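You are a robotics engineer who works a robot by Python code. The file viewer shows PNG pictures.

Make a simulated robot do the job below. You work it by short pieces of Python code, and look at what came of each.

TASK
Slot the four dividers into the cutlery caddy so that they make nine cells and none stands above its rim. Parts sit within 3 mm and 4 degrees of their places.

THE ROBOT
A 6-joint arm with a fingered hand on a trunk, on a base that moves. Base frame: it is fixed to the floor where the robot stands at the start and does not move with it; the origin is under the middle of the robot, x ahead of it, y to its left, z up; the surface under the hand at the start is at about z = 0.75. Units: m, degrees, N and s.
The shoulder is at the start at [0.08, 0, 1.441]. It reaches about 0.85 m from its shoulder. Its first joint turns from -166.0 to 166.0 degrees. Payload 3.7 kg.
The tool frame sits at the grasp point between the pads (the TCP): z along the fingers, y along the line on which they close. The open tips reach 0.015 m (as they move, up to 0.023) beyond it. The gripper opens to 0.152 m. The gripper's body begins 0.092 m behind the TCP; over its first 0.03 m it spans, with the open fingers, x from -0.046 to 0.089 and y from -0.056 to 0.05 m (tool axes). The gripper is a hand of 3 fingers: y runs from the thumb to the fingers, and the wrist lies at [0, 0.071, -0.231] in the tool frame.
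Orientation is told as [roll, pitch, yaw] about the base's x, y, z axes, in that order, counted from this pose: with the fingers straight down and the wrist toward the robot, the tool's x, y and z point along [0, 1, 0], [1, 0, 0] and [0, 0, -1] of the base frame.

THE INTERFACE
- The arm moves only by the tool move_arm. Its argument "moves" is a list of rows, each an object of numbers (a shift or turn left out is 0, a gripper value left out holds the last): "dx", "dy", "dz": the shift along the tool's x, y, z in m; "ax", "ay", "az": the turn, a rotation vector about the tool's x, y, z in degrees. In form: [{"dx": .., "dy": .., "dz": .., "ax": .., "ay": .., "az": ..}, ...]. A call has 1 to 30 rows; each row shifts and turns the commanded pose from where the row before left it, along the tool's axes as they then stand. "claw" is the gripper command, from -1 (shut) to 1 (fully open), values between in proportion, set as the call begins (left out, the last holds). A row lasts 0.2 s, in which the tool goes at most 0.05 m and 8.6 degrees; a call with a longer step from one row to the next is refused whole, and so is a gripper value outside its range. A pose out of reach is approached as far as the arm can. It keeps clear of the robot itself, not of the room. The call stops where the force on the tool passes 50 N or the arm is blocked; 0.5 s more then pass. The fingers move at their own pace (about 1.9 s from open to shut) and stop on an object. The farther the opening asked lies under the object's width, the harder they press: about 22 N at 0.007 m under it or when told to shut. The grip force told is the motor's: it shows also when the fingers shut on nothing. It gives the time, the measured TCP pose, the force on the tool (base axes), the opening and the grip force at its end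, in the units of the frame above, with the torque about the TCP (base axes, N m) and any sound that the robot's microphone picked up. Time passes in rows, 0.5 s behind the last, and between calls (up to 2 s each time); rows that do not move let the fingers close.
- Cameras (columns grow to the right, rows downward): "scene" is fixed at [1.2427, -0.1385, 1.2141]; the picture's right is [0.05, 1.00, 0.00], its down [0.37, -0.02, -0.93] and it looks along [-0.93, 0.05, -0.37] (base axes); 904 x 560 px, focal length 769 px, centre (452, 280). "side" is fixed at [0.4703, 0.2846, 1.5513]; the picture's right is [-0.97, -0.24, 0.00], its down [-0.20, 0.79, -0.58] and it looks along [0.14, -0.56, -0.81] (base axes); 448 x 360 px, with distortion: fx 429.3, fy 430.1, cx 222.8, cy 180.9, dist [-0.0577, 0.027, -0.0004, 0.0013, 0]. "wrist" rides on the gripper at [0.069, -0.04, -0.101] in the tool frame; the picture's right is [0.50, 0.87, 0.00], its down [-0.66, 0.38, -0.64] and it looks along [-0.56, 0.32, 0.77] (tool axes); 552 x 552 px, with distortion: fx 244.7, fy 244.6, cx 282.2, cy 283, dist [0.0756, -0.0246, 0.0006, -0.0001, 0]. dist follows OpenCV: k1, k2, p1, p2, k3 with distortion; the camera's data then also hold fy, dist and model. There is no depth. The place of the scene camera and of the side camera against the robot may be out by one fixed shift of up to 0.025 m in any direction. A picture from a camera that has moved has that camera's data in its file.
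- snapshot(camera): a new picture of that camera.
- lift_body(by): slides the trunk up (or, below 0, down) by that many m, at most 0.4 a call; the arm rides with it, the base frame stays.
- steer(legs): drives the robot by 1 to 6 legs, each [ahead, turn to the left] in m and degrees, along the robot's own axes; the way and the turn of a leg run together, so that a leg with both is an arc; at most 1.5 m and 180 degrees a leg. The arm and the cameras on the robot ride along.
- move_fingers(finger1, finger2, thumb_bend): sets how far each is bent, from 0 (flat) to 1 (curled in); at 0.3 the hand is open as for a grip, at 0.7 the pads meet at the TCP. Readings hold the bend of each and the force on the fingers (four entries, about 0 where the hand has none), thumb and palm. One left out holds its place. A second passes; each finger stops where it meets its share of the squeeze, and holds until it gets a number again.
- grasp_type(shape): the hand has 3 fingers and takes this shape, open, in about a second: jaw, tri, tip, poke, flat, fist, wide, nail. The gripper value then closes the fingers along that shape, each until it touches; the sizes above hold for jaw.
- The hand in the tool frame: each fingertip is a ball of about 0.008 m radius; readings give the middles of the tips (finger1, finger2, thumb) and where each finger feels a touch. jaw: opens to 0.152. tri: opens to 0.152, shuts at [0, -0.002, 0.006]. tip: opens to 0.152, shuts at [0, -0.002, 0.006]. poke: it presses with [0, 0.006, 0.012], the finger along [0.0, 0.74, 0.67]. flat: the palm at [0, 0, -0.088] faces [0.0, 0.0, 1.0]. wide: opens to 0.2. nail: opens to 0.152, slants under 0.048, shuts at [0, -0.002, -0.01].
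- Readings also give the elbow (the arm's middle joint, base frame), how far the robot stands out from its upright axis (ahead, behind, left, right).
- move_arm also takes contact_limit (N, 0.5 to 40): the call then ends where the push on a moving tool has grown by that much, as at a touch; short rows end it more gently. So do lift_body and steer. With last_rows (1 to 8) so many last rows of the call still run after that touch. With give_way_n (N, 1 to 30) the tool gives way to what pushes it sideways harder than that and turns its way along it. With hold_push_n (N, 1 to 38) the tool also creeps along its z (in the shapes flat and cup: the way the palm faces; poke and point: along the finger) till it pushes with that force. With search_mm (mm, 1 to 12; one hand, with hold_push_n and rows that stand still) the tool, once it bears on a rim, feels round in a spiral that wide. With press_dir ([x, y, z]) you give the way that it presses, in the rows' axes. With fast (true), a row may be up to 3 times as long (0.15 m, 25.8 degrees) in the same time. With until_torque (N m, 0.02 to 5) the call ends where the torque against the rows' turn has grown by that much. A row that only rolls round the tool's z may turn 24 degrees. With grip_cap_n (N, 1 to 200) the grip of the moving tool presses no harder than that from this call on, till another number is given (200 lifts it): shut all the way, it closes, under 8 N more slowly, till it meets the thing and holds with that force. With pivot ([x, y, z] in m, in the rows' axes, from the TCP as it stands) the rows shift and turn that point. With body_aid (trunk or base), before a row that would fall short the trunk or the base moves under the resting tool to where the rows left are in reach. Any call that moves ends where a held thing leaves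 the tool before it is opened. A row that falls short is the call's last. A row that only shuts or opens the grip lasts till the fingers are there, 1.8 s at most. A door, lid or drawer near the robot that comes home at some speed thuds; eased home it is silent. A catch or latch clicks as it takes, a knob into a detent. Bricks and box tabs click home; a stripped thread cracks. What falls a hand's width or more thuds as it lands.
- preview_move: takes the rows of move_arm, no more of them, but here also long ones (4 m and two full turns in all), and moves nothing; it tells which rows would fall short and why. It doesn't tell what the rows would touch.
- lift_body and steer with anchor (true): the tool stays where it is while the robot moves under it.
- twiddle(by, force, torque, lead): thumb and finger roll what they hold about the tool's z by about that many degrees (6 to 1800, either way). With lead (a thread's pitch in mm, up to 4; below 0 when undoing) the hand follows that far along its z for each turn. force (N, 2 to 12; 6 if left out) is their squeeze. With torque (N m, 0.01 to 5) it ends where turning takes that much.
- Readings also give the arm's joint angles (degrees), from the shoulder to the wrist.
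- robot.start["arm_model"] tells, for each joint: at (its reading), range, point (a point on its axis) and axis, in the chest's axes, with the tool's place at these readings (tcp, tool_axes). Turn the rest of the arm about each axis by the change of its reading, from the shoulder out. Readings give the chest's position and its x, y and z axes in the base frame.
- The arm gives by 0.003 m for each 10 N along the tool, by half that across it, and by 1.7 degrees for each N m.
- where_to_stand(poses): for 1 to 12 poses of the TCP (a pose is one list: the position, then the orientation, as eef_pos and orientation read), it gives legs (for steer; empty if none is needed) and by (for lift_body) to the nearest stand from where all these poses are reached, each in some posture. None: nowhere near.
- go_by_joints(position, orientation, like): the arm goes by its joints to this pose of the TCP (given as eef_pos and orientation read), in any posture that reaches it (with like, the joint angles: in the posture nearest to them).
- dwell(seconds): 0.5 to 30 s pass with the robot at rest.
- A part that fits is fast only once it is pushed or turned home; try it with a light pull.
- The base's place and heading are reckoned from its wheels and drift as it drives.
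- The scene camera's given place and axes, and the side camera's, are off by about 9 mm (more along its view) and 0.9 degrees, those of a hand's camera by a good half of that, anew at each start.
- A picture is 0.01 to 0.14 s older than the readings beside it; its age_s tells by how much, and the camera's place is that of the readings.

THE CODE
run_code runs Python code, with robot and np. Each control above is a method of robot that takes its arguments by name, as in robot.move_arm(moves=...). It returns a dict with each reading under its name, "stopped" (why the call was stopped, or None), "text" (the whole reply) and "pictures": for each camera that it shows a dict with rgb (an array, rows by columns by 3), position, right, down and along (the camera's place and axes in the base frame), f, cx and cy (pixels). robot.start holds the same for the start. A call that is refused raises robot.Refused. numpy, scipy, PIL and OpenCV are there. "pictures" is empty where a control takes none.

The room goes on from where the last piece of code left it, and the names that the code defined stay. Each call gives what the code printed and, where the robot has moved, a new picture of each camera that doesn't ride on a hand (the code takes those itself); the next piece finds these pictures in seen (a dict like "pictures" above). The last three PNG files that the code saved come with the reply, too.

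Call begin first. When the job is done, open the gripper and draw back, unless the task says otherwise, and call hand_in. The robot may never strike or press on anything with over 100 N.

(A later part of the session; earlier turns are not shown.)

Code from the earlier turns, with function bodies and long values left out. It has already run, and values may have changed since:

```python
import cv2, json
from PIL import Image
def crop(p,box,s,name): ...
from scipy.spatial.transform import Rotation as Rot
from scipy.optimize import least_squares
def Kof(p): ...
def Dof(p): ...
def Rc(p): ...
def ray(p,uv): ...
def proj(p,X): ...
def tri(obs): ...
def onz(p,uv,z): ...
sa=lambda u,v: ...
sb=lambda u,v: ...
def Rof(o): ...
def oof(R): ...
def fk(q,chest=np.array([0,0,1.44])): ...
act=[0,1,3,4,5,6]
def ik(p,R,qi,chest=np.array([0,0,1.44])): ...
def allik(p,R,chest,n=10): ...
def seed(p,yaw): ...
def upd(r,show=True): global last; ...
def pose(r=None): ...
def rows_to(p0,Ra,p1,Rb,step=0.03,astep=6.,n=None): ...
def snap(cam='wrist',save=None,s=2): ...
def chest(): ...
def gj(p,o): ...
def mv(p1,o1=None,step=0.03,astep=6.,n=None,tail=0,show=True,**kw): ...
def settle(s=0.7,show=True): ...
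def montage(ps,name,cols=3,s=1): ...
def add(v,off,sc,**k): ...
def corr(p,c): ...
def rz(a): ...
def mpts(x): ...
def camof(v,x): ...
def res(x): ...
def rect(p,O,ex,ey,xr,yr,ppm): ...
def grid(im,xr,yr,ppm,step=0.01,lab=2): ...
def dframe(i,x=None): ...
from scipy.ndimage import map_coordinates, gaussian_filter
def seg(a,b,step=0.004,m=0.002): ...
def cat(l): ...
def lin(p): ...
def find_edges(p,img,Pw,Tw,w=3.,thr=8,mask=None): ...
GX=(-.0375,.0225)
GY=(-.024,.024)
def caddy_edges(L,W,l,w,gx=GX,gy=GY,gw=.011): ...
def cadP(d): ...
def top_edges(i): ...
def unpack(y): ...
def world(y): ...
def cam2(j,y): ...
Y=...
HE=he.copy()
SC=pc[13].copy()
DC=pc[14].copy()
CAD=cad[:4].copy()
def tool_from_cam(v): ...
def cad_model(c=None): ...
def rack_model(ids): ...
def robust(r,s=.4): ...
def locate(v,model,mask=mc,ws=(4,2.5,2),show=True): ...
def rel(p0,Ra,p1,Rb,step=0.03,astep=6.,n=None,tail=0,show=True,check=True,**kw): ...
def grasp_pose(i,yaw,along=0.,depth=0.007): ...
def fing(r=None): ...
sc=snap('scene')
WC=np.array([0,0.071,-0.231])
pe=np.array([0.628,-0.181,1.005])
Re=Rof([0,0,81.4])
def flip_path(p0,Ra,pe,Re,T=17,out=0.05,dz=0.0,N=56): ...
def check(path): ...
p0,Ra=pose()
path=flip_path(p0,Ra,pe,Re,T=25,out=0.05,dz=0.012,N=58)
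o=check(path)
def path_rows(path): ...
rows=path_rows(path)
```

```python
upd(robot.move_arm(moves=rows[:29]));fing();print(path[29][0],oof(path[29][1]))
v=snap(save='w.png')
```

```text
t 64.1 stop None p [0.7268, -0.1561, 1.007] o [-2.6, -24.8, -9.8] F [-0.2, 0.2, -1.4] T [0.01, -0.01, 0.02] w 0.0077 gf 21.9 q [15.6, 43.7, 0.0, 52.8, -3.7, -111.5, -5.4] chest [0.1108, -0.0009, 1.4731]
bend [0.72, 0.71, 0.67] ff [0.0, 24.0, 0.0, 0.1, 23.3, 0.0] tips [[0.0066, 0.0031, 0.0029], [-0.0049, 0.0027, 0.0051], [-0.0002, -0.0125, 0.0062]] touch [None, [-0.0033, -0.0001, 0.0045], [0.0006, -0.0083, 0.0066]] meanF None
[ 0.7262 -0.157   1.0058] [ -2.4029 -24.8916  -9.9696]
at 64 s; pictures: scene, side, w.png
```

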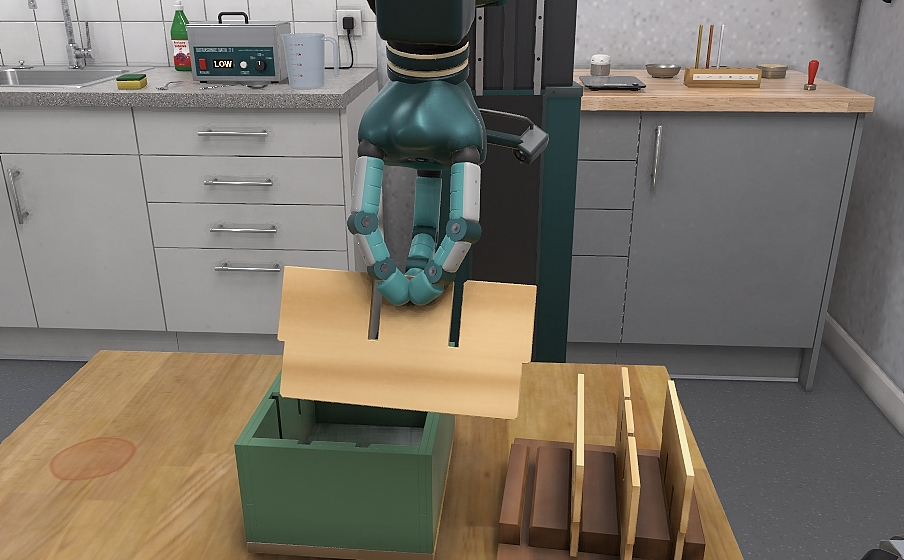

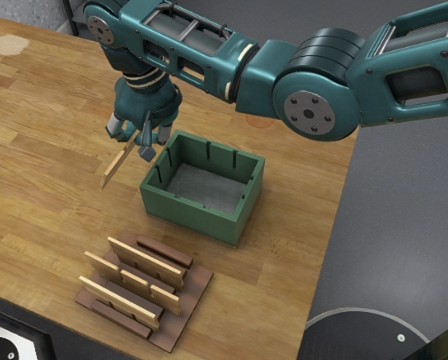

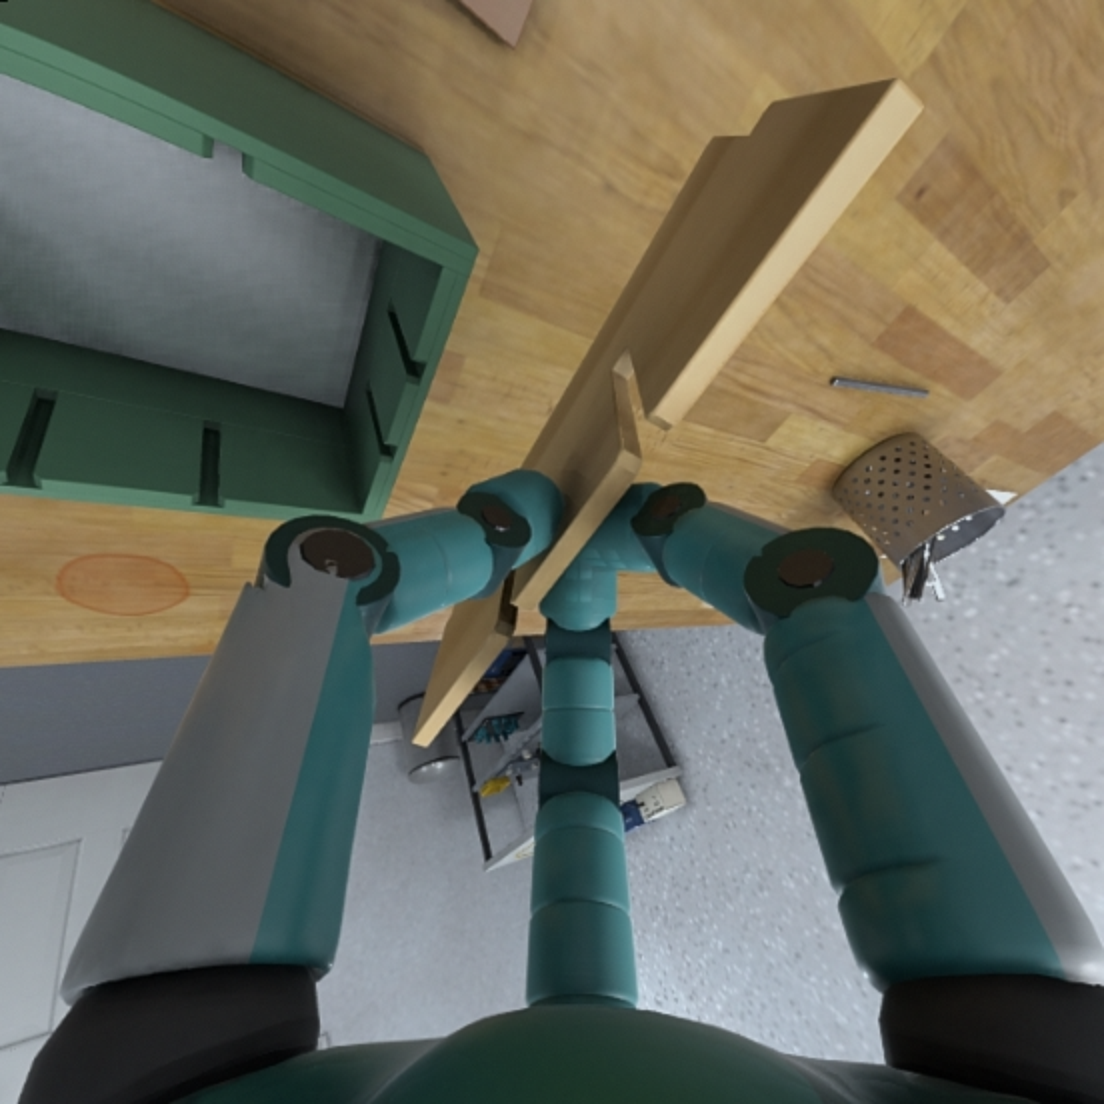

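```python
midS=dict(seen['scene']);midW=v
upd(robot.move_arm(moves=rows[29:]));settle();fing()
v=snap(save='w.png');sc=snap('scene');sd=snap('side')
p,R,cam=locate(midW,cad_model())
# divider frame in tool frame: x_d along tool x, z_d = -tool z
RD0=np.array([[1,0,0],[0,-1,0],[0,0,-1.]]).T
O=p+R@[-.004,-.0055,-.0075];Rd=R@RD0
xr=(-.11,.11);yr=(-.11,.01)
Image.fromarray(grid(rect(corr(midS,SC),O-.003*Rd[:,1],Rd[:,0],Rd[:,2],xr,yr,7000),xr,yr,7000,lab=1)).save('m1.png')
```

```text
t 70.3 stop None p [0.6288, -0.1792, 1.0055] o [0.0, 0.1, 81.5] F [-0.2, 0.7, -0.2] T [-0.01, 0.02, 0.0] w 0.0075 gf 21.9 q [13.8, 29.8, 0.0, 76.9, -40.6, -99.5, -104.7] chest [0.1107, -0.0009, 1.4731]
t 71.0 stop None p [0.6289, -0.1809, 1.0061] o [0.0, 0.2, 81.3] F [-0.5, 0.0, -1.0] T [-0.03, -0.01, 0.01] w 0.0075 gf 22.1 q [13.9, 29.9, 0.0, 76.7, -40.6, -99.5, -104.6] chest [0.1107, -0.0009, 1.4731]
bend [0.72, 0.71, 0.67] ff [0.1, 0.0, 0.0, 0.1, 23.2, 0.0] tips [[0.0066, 0.0031, 0.0029], [-0.0049, 0.0027, 0.0051], [-0.0002, -0.0125, 0.0062]] touch [None, None, [0.0001, -0.008, 0.0059]] meanF [-0.02, -0.34, -0.95]
loc [ 0.728  -0.1564  1.0072] [ -2.51 -24.8   -9.73] n 94 med 0.06 corr [ 1.2  0.2 -0.  -0.7  0.5  0.8]
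at 71 s; pictures: scene, side, w.png, m1.png
```

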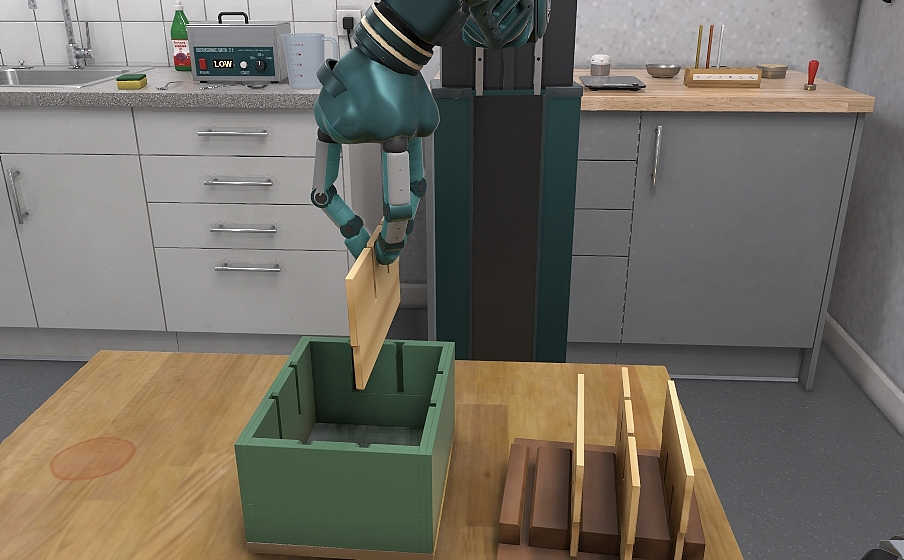

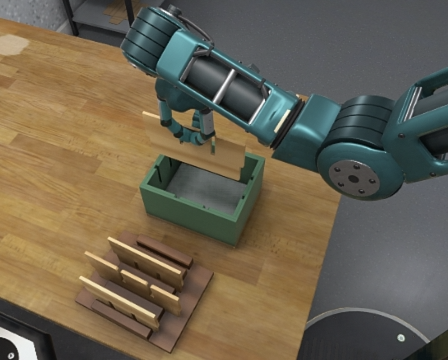

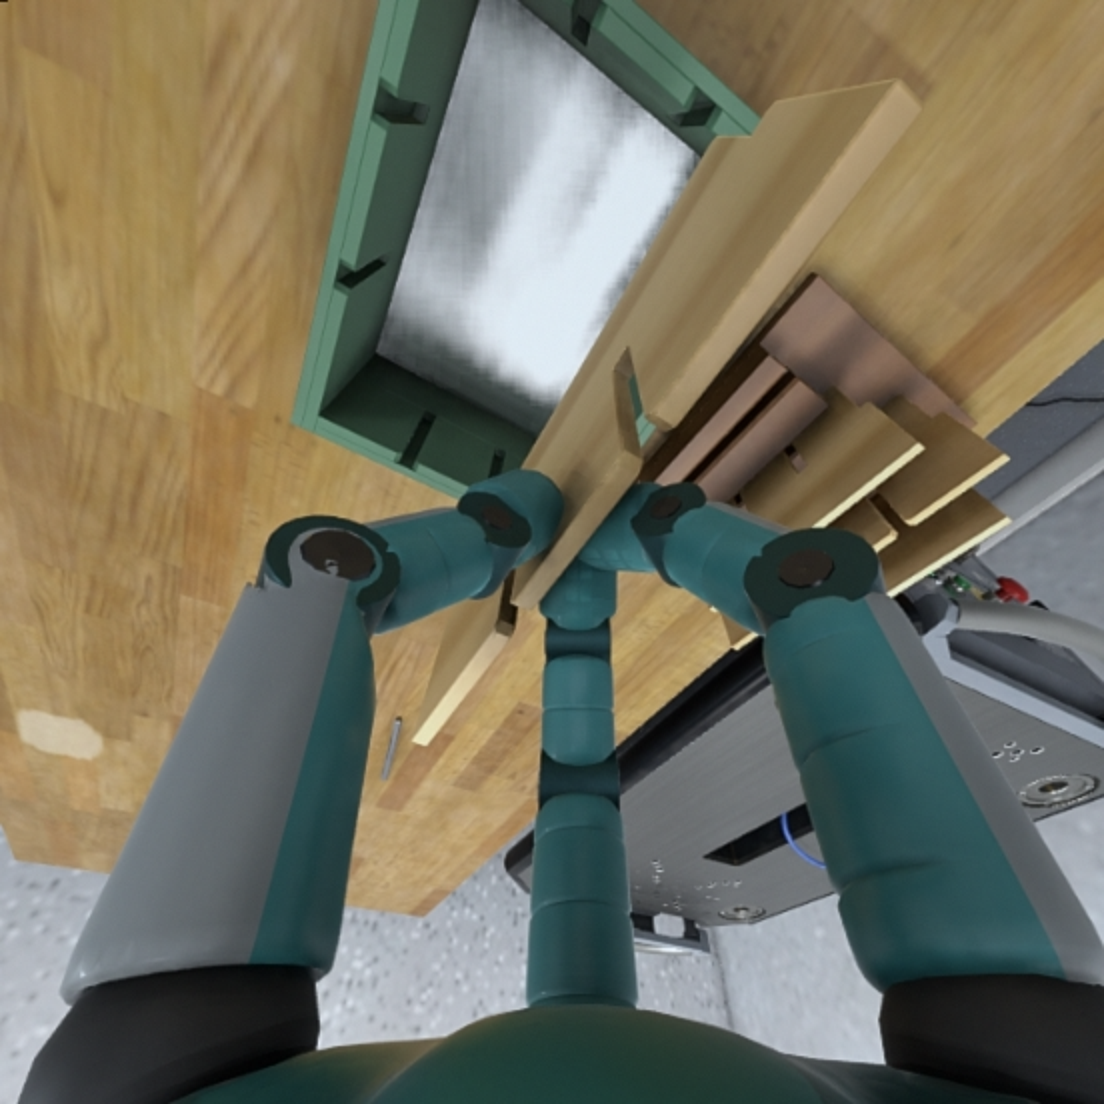

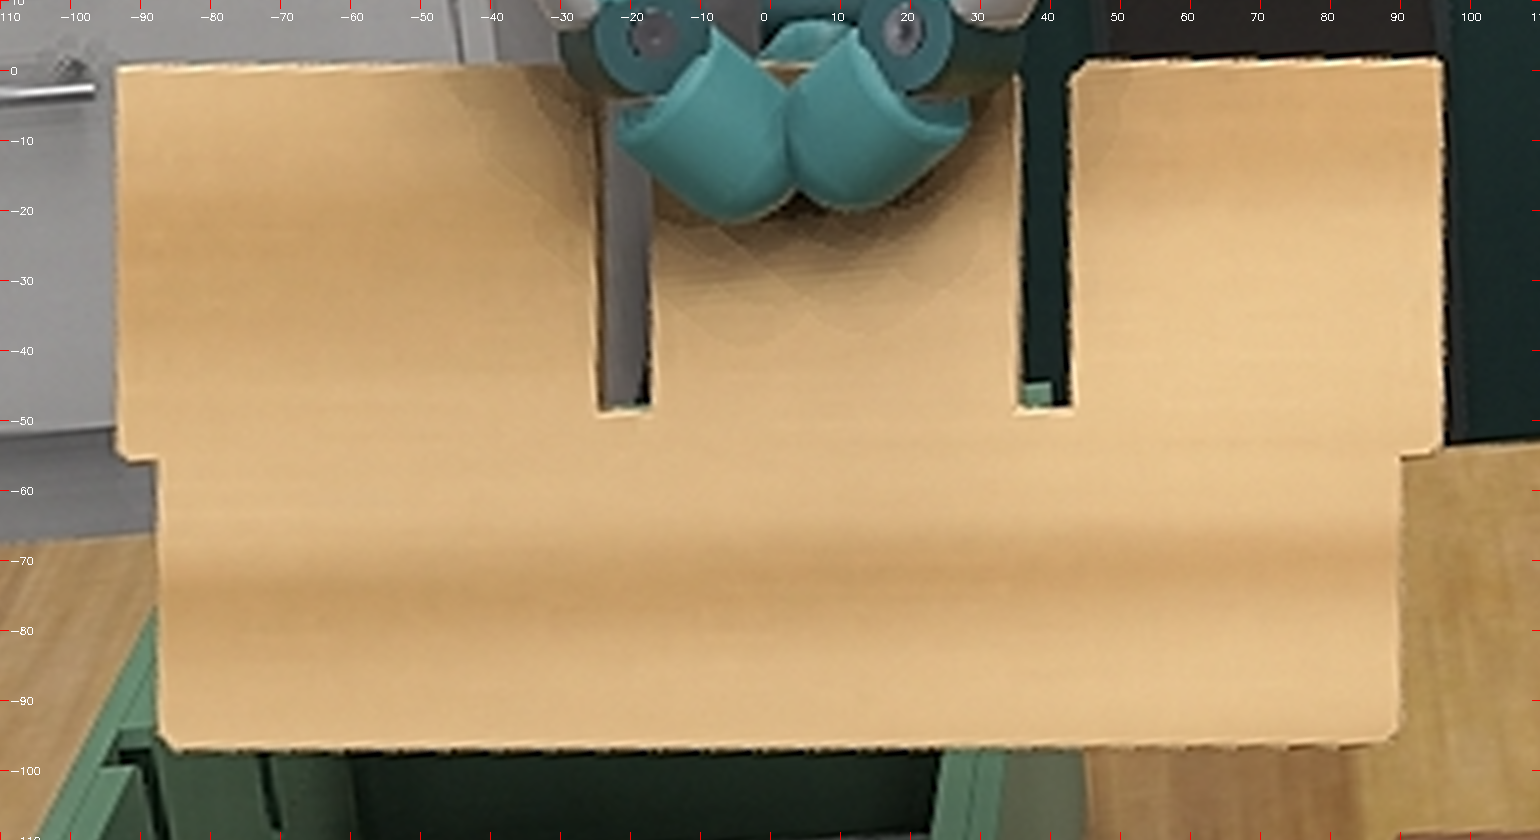

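```python
HH=.097;HT=.0553
def outline(i):
    L=.095 if i%2==0 else .075;b=L-.006
    # segments (x0,z0,x1,z1, normal x,z)
    if i%2==0:
        a1,a2=(-.0225,.0375) if i==0 else (-.0375,.0225)
        top=[(-L,a1-.006),(a1+.006,a2-.006),(a2+.006,L)];bot=[(-b+.002,b-.002)]
    else:
        top=[(-L,L)];bot=[(-b+.002,-.030),(-.018,.018),(.030,b-.002)]
    o=[(x0,0,x1,0,0,1) for x0,x1 in top]+[(x0,-HH,x1,-HH,0,-1) for x0,x1 in bot]
    for s in (-1,1): o+=[(s*L,0,s*L,-HT+.002,s,0),(s*b,-HT-.006,s*b,-HH+.002,s,0)]
    return o,L,b
def vis_edges(i,O,Rd,cam):
    o,L,b=outline(i);c=Rd.T@(np.array(cam['position'])-O);E=[];f=cam['f']
    for x0,z0,x1,z1,nx,nz in o:
        mid=np.array([(x0+x1)/2,0,(z0+z1)/2]);sidevis=(c-mid)@[nx,0,nz]>0
        Pm,Tm=seg((x0,0,z0),(x1,0,z1),.003,.0015)
        ua=proj(cam,O+(Pm+[0,.003,0])@Rd.T);ub=proj(cam,O+(Pm-[0,.003,0])@Rd.T);t=proj(cam,O+(Pm+[0,.003,0]+Tm*1e-4)@Rd.T)-ua;t/=np.linalg.norm(t,axis=1)[:,None]
        wd=np.abs((ua-ub)[:,0]*t[:,1]-(ua-ub)[:,1]*t[:,0])
        for s in (-1,1):
            facevis=s*c[1]>.003
            if not(facevis or sidevis): continue
            k=np.ones(len(Pm),bool) if facevis!=sidevis else wd>3.5
            if k.any(): E.append((Pm[k]+[0,s*.003,0],Tm[k]))
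    for s in (-1,1):
        E.append(seg((s*L,-.003,0),(s*L,.003,0),.001,.0015))
        if s*c[0]>L:
            E.append(seg((s*L,-.003,-HT+.002),(s*L,.003,-HT+.002),.001,.002))
    return cat(E)
def div_mask(i,O,Rd,cam,grow=4):
    o,L,b=outline(i);H,W=cam['rgb'].shape[:2];m=np.zeros((H,W),np.uint8)
    for (xa,za,zb) in ((L,0,-HT),(b,-HT,-HH)):
        xs=np.linspace(-xa,xa,9)
        for x0,x1 in zip(xs[:-1],xs[1:]):
            uv=proj(cam,O+np.array([[x,y,z] for x in (x0,x1) for y in (-.003,.003) for z in (za,zb)])@Rd.T)
            cv2.fillConvexPoly(m,cv2.convexHull(np.clip(uv,-2000,2000).astype(np.int32)),1)
    return cv2.dilate(m,np.ones((2*grow+1,2*grow+1),np.uint8))>0
def handmask(pic,grow=2):
    a=pic['rgb'].astype(int);m=(a[...,2]>a[...,0]+12)&(a[...,1]>a[...,0]+12)&(a[...,2]>a[...,1]-14)&(a[...,1]>50)
    return cv2.dilate(m.astype(np.uint8),np.ones((2*grow+1,2*grow+1),np.uint8))>0
mg=np.zeros((552,552),np.uint8)
cv2.fillPoly(mg,[np.array([(0,552),(25,490),(120,285),(128,255),(222,240),(250,228),(275,230),(286,255),(270,290),(250,305),(222,300),(192,325),(175,552)]),np.array([(318,238),(355,236),(445,265),(552,470),(552,552),(415,552),(375,320),(315,295),(322,552),(258,552),(266,300),(300,265)])],1);mg=mg>0
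def wood(pic):
    a=pic['rgb'].astype(int);return cv2.dilate(((a[...,0]>a[...,1]+5)&(a[...,0]>a[...,2]+25)).astype(np.uint8),np.ones((3,3),np.uint8))>0
def fit_div(i,O,Rd,cams,ws=(5,3,2,2),zmin=None,show=True,prior=(.004,.05)):
    O0,R0_=O.copy(),Rd.copy();c=np.zeros(6)
    get=lambda c:(O0+c[:3],Rot.from_rotvec(c[3:]).as_matrix()@R0_)
    for w_ in ws:
        O,Rd=get(c);M=[]
        for cam,mask in cams:
            Pl,Tl=vis_edges(i,O,Rd,cam);Pw=O+Pl@Rd.T
            e,n,ok=find_edges(cam,lin(cam),Pw,Tl@Rd.T,max(1.5,w_*(.6 if cam['f']==429.3 else 1)),thr=6,mask=mask)
            if zmin is not None: ok&=Pw[:,2]>zmin
            M.append((cam,Pl[ok],e[ok],n[ok]))
        def rr(c):
            O,Rd=get(c);return [((proj(cam,O+Pl@Rd.T)-e)*n).sum(1) for cam,Pl,e,n in M]
        f=lambda c:np.r_[robust(np.concatenate(rr(c)),.4 if w_<3 else 1.)*.5,c[:3]/prior[0],c[3:]/prior[1]]
        c=least_squares(f,c,x_scale=[1e-3]*3+[1e-2]*3).x
    if show: print('fit',[(len(x),round(float(np.median(np.abs(x))),2)) for x in rr(c) if len(x)])
    return get(c)
def overlay(cam,i,O,Rd,box,s,extra=None):
    im=cv2.resize(cam['rgb'][box[1]:box[3],box[0]:box[2]],None,fx=s,fy=s,interpolation=cv2.INTER_CUBIC)
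    Pl,_=vis_edges(i,O,Rd,cam)
    for Pw,col in ((O+Pl@Rd.T,(255,0,0)),(cad_model()[0],(255,255,0))):
        for u in proj(cam,Pw):
            if np.abs(u).max()<3000: cv2.circle(im,(int((u[0]-box[0]+.5)*s),int((u[1]-box[1]+.5)*s)),1,col,-1)
    return im
def incad(O,Rd,i):
    Rk=rz(CAD[3]);o,L,b=outline(i);f=lambda q:np.round(Rk.T@(O+Rd@np.array(q)-CAD[:3])*1000,1)
    print(' top',f((-L,0,0)),f((L,0,0)),' bot',f((-b,0,-HH)),f((b,0,-HH)))
cur=0;INH=(np.array([-.0025,-.0055,-.008]),RD0.copy())
def look(cams='WSD',zmin=None,others=(),show=True,ws=(5,3,2,2),prior=(.004,.05)):
    global INH,pT,RT,Od,Rdv,camW,camS,camD
    v=snap();lin(v);p,R=tool_from_cam(v);c0=corr(v,HE)
    m=mg|div_mask(cur,p+R@INH[0],R@INH[1],c0)
    for (j,Oj,Rj) in others: m=m|div_mask(j,Oj,Rj,c0,2)
    pT,RT,camW=locate(v,cad_model(),mask=m,show=show)
    camS=corr(snap('scene'),SC);camD=corr(snap('side'),DC)
    L=[]
    if 'W' in cams: L.append((camW,mg))
    if 'S' in cams: L.append((camS,handmask(camS)|~wood(camS)))
    if 'D' in cams: L.append((camD,handmask(camD,1)|~wood(camD)))
    Od,Rdv=fit_div(cur,pT+RT@INH[0],RT@INH[1],L,zmin=zmin,show=show,ws=ws,prior=prior)
    INH=(RT.T@(Od-pT),RT.T@Rdv)
    if show: print('in hand',INH[0]*1000,np.round(Rot.from_matrix(INH[1]@RD0.T).as_rotvec(degrees=True),2));incad(Od,Rdv,cur)
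look('W');look('S');look('WSD')
Image.fromarray(overlay(camW,cur,Od,Rdv,(130,0,480,400),3)).save('w.png')
Image.fromarray(overlay(camS,cur,Od,Rdv,(220,200,480,470),4)).save('m1.png')
```

```text
loc [ 0.6286 -0.1799  1.0061] [-0.05  0.16 81.3 ] n 99 med 0.1 corr [ 0.2  0.  -0.1  0.4  0.9 -0.5]
fit [(177, 0.21)]
in hand [-2.6627 -5.0291 -5.7923] [-1.07 -0.15  0.58]
 top [ 99.1  22.4 147. ] [-90.9  24.6 146.4]  bot [93.4 24.  50. ] [-84.6  26.1  49.4]
loc [ 0.6286 -0.1799  1.0061] [-0.05  0.16 81.3 ] n 99 med 0.1 corr [ 0.2  0.  -0.1  0.4  0.9 -0.5]
fit [(176, 0.07)]
in hand [-2.5674 -6.2639 -7.4993] [-1.47  0.23  0.31]
 top [ 99.   21.7 148.1] [-91.   22.9 148.7]  bot [92.7 23.9 51.1] [-85.3  25.1  51.7]
loc [ 0.6286 -0.1799  1.0061] [-0.05  0.16 81.3 ] n 99 med 0.1 corr [ 0.2  0.  -0.   0.4  0.9 -0.4]
fit [(175, 0.23), (177, 0.08), (115, 0.13)]
in hand [-3.7876 -5.979  -8.0862] [-1.44  0.31  0.3 ]
 top [100.2  22.  148.5] [-89.8  23.2 149.4]  bot [93.8 24.2 51.6] [-84.2  25.3  52.4]
at 71 s; pictures: w.png, m1.png
```

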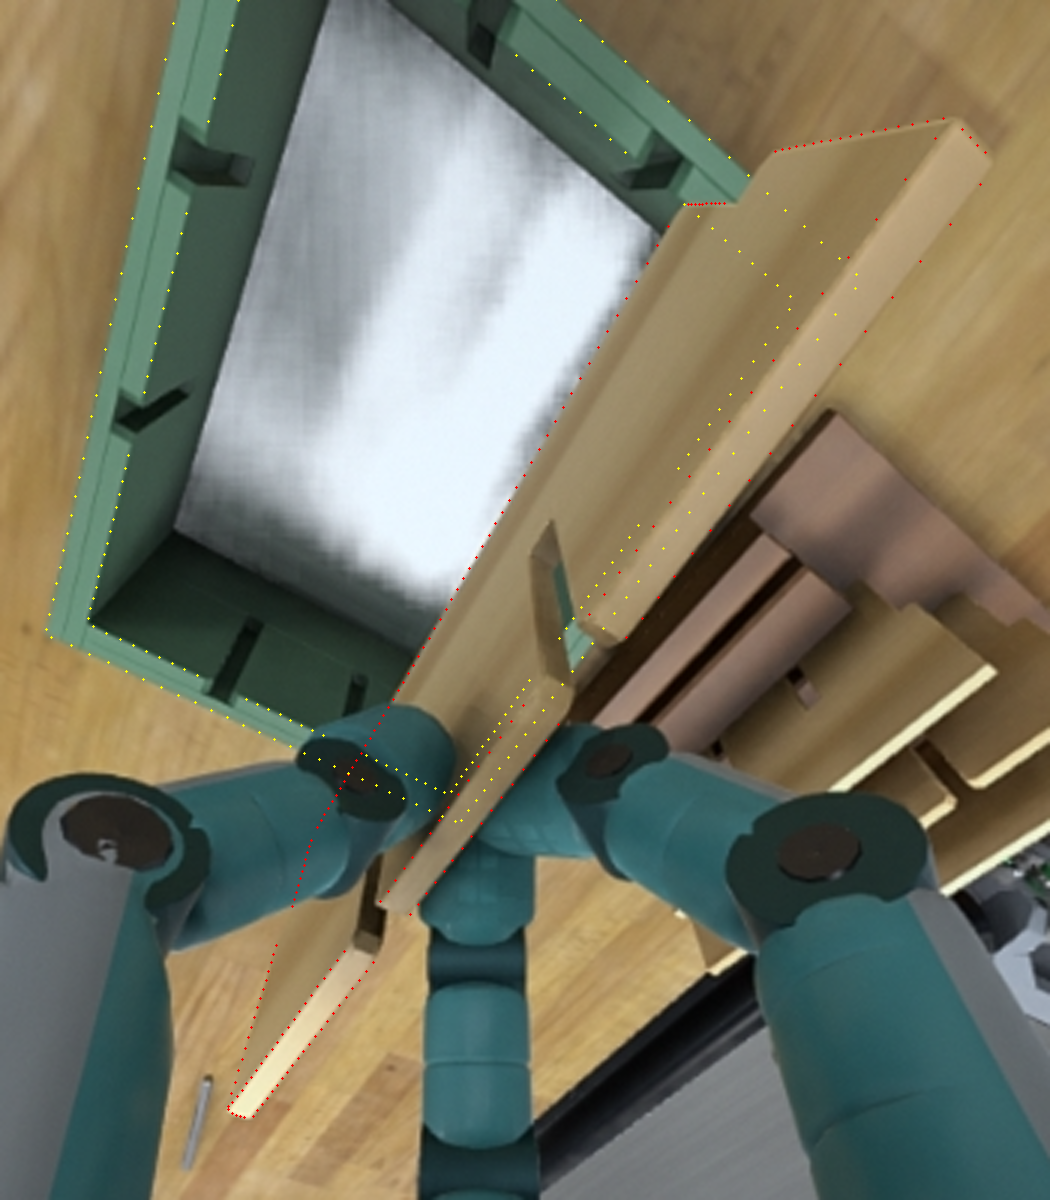

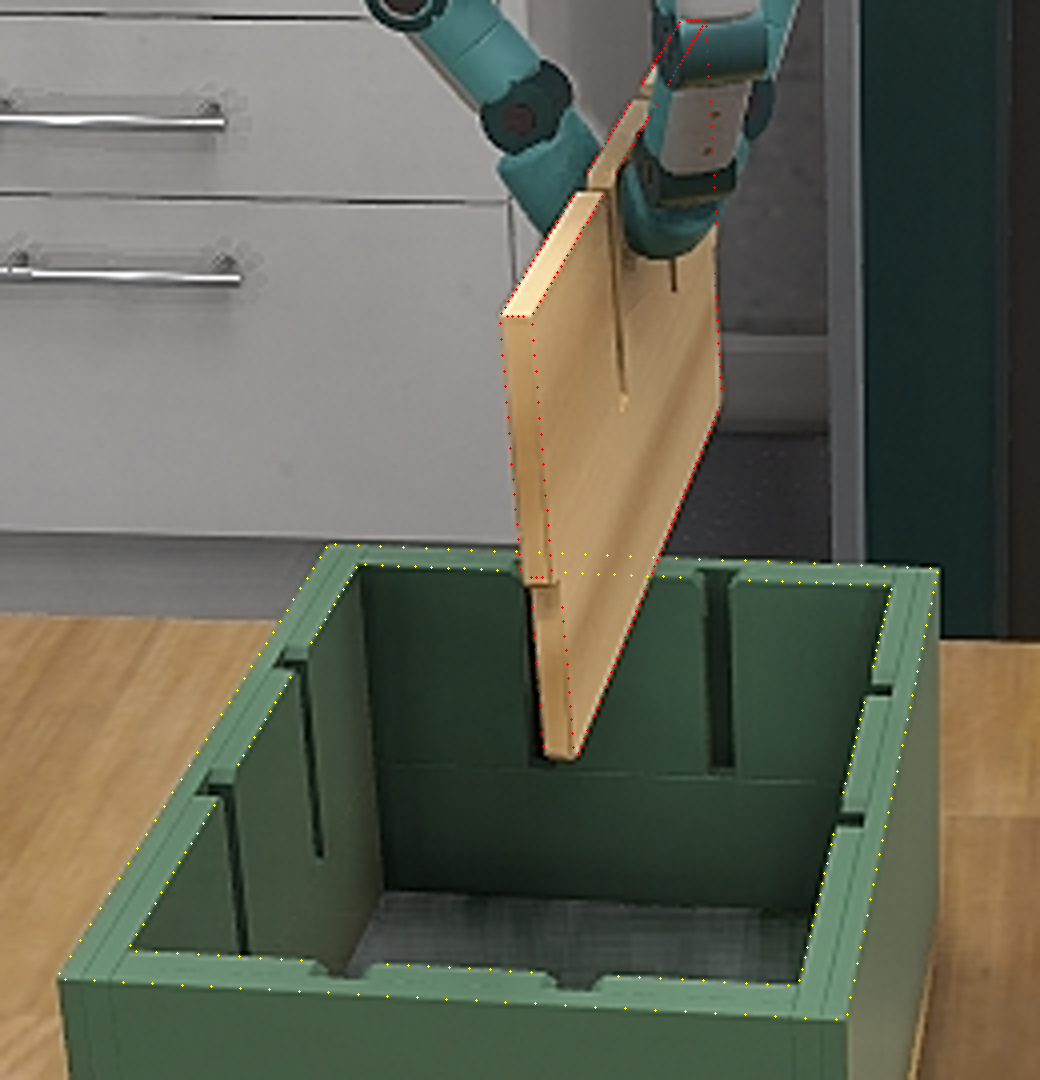

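```python
Rk=rz(CAD[3]);ims=[]
for j,wall in ((13,'x-'),(8,'x-'),(2,'x+'),(5,'x+'),(8,'y+'),(5,'y+')):
    cam=cam2(j,Y)
    if wall[0]=='x':
        s=-1 if wall[1]=='-' else 1;O=CAD[:3]+Rk@[s*.09,0,0];ex=Rk[:,1]
    else: O=CAD[:3]+Rk@[0,.07,0];ex=Rk[:,0]
    xr=(-.055,.055);yr=(-.105,.01);im=rect(cam,O,ex,[0,0,1],xr,yr,5000)
    g=im.astype(float).mean(2);prof=g[int(.025*5000):int(.05*5000)].mean(0);d=np.gradient(gaussian_filter(prof,1.5))
    out=[]
    for c in (GY if wall[0]=='x' else GX):
        k=int((c-xr[0])*5000);a=k-35+np.argmin(d[k-35:k]);b=k+np.argmax(d[k:k+35]);out.append((round((a/5000+xr[0])*1000,1),round((b/5000+xr[0])*1000,1)))
    print(j,wall,out)
    ims.append(grid(np.clip(im.astype(float)*2,0,255).astype(np.uint8),xr,yr,5000))
montage(ims,'m1.png',3)
```

```text
13 x- [(np.float64(-26.0), np.float64(-20.4)), (np.float64(20.8), np.float64(27.8))]
8 x- [(np.float64(-27.6), np.float64(-20.4)), (np.float64(20.6), np.float64(27.8))]
2 x+ [(np.float64(-27.8), np.float64(-20.4)), (np.float64(20.4), np.float64(27.6))]
5 x+ [(np.float64(-27.6), np.float64(-20.2)), (np.float64(20.4), np.float64(27.6))]
8 y+ [(np.float64(-41.6), np.float64(-34.4)), (np.float64(18.4), np.float64(25.6))]
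5 y+ [(np.float64(-41.8), np.float64(-34.4)), (np.float64(18.4), np.float64(25.8))]
at 71 s; pictures: m1.png
```

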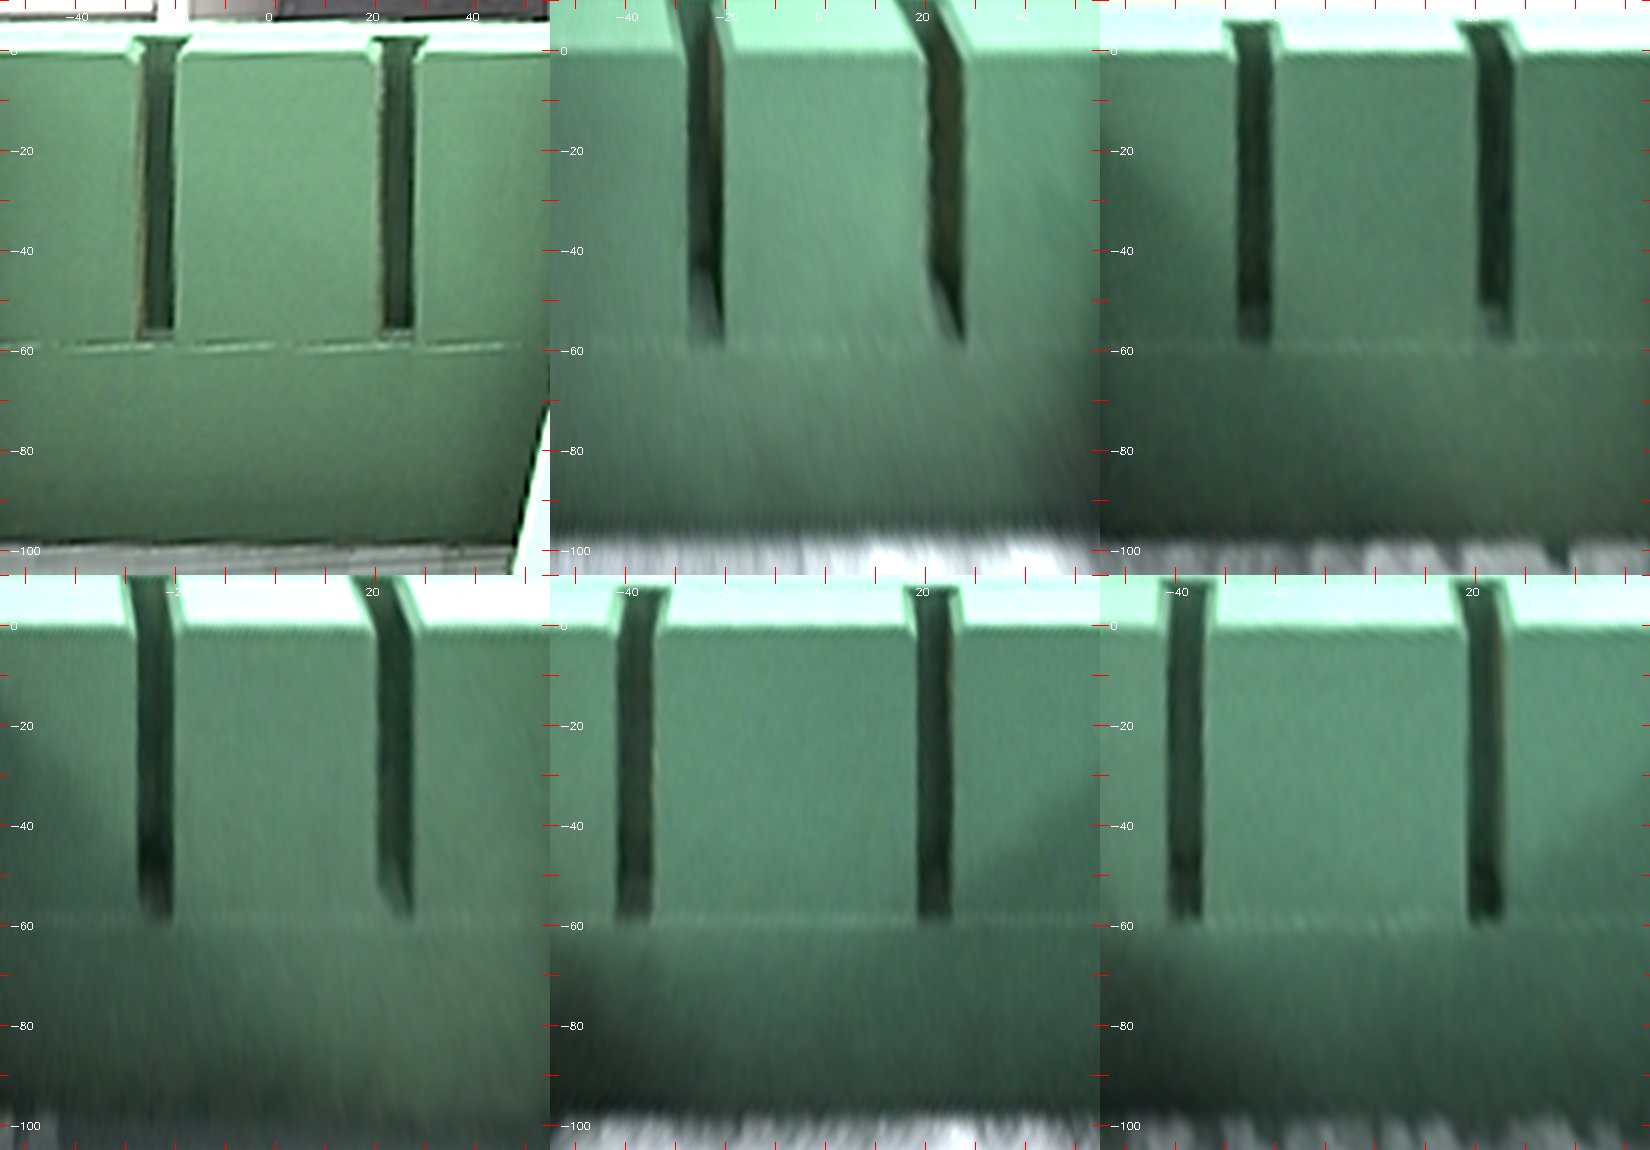

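```python
GX=(-.038,.022)
def target(xy,top,dyaw):
    return CAD[:3]+rz(CAD[3])@[xy[0],xy[1],top],rz(CAD[3]+dyaw)
def align(top,**kw):
    Ot,Rt=target(SLOT[0],top,SLOT[1]);Rn=Rt@INH[1].T;pn=Ot-Rn@INH[0]
    return rel(pT,RT,pn,Rn,**kw)
SLOT=((0,.024),180)
align(HH+.008,step=.008,tail=1,contact_limit=3);settle(show=False);fing()
look()
```

```text
t 73.1 stop None p [0.6233, -0.1769, 0.9613] o [0.0, 1.1, 81.9] F [0.5, 0.4, -0.7] T [0.05, 0.03, 0.01] w 0.0075 gf 21.8 q [13.3, 27.8, 0.0, 70.5, -41.0, -93.0, -99.3] chest [0.1108, -0.0009, 1.4731]
bend [0.72, 0.71, 0.67] ff [0.0, 0.0, 0.0, 0.0, 23.1, 0.0] tips [[0.0066, 0.0031, 0.0029], [-0.0049, 0.0027, 0.0051], [-0.0002, -0.0125, 0.0062]] touch [None, None, [0.0001, -0.0068, 0.0065]] meanF [0.19, -0.14, -0.81]
loc [ 0.6231 -0.1777  0.9618] [ 0.02  1.14 81.79] n 100 med 0.06 corr [-0.4  0.1 -0.8  0.9  0.6 -0.2]
fit [(178, 0.14), (185, 0.11), (137, 0.1)]
in hand [-3.6848 -5.9785 -8.2173] [-1.49  0.31  0.34]
 top [ 94.3  24.2 104.4] [-95.7  24.  105.5]  bot [87.8 24.8  7.5] [-90.2  24.6   8.5]
at 74 s; pictures: scene, side
```

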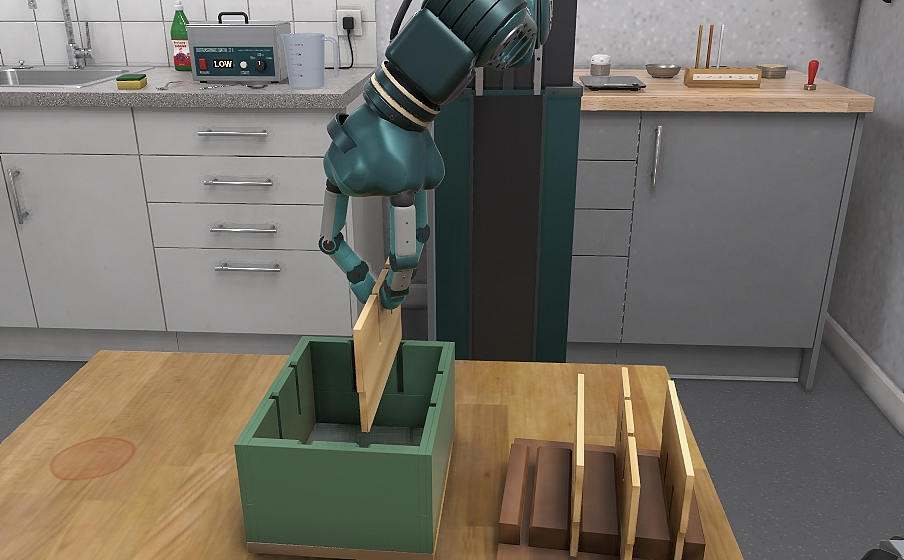

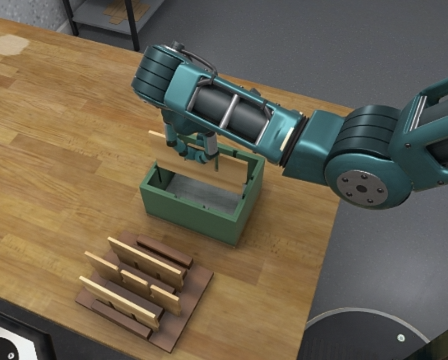

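```python
align(HH+.003,n=3,tail=1,contact_limit=3);settle(show=False)
look(ws=(3,2,2))
Image.fromarray(overlay(camW,cur,Od,Rdv,(130,0,480,400),3)).save('w.png')
```

```text
t 74.8 stop None p [0.6237, -0.1781, 0.9571] o [-0.5, 1.5, 81.8] F [0.1, 0.7, -0.5] T [0.0, 0.02, 0.03] w 0.0075 gf 21.7 q [13.0, 27.5, 0.0, 69.9, -41.4, -92.1, -98.1] chest [0.1107, -0.0008, 1.4731]
loc [ 0.6244 -0.1774  0.9573] [-0.49  1.51 81.78] n 97 med 0.07 corr [-0.7  0.7 -0.7  0.1 -0.3 -0.4]
fit [(179, 0.16), (182, 0.11), (137, 0.11)]
in hand [-3.6381 -5.9359 -8.0542] [-1.49  0.28  0.34]
 top [ 95.4  24.9 100.7] [-94.6  24.6 100. ]  bot [89.8 24.9  3.7] [-88.2  24.6   3. ]
at 76 s; pictures: scene, side, w.png
```

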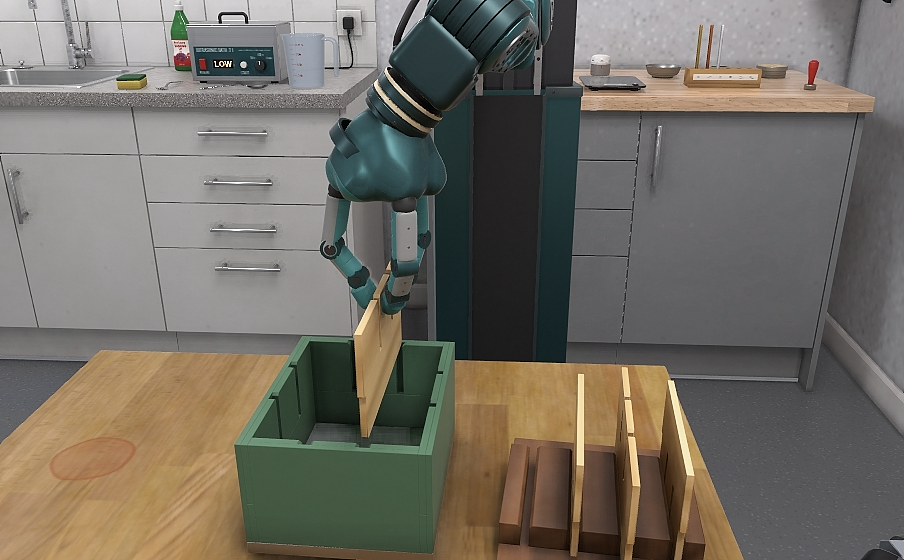

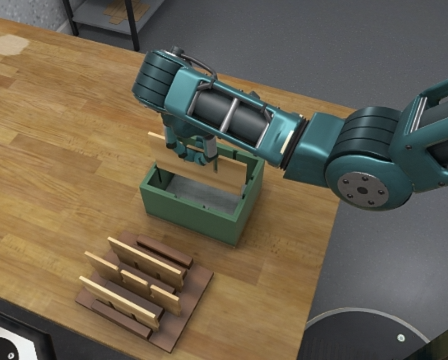

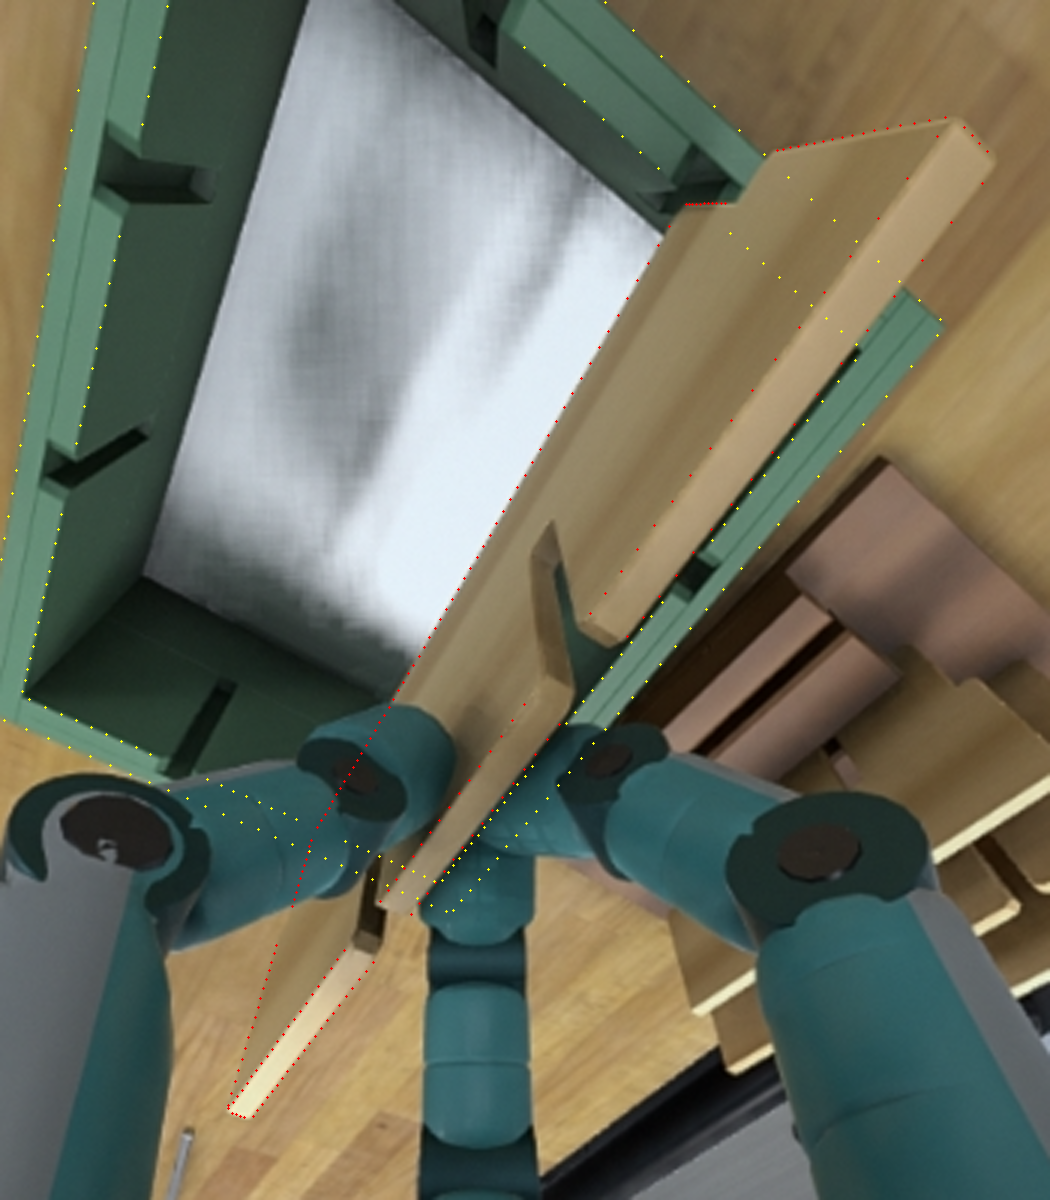

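```python
def shift(top,gain=1.,at=0.,**kw):
    Ot,Rt=target(SLOT[0],top,SLOT[1])
    e=(Ot+Rt@[0,0,-at])-(Od+Rdv@[0,0,-at]);e[:2]*=gain
    return rel(pT,RT,pT+e,RT,**kw)
shift(HT+.005,gain=.8,at=HT,step=.003,tail=1,contact_limit=3);settle(show=False);fing()
look(ws=(3,2,2),zmin=CAD[2]+.002)
Image.fromarray(overlay(camW,cur,Od,Rdv,(130,0,480,400),3)).save('w.png')
crop(camS,(280,280,460,480),6,'m1.png')
```

```text
t 78.7 stop None p [0.6217, -0.1783, 0.9159] o [-0.5, 1.5, 81.8] F [0.2, 0.4, -0.9] T [0.03, 0.03, -0.02] w 0.0075 gf 22.3 q [13.2, 28.1, 0.0, 60.0, -41.5, -84.9, -92.1] chest [0.1108, -0.0009, 1.4731]
bend [0.72, 0.71, 0.67] ff [0.0, 0.1, 0.0, 0.0, 23.1, 0.0] tips [[0.0066, 0.0031, 0.0029], [-0.0049, 0.0027, 0.0051], [-0.0002, -0.0125, 0.0062]] touch [None, None, [0.0007, -0.0078, 0.0065]] meanF [0.18, -0.07, -0.57]
loc [ 0.623  -0.1787  0.9162] [-0.52  1.6  81.78] n 107 med 0.07 corr [-0.3 -0.3 -1.   0.5  1.4 -1.5]
fit [(126, 0.23), (97, 0.17), (76, 0.17)]
in hand [-3.7226 -6.0146 -8.1421] [-1.51  0.28  0.38]
 top [94.4 23.2 59.8] [-95.6  23.1  59. ]  bot [ 88.8  23.1 -37.2] [-89.2  23.  -38. ]
at 79 s; pictures: scene, side, w.png, m1.png
```

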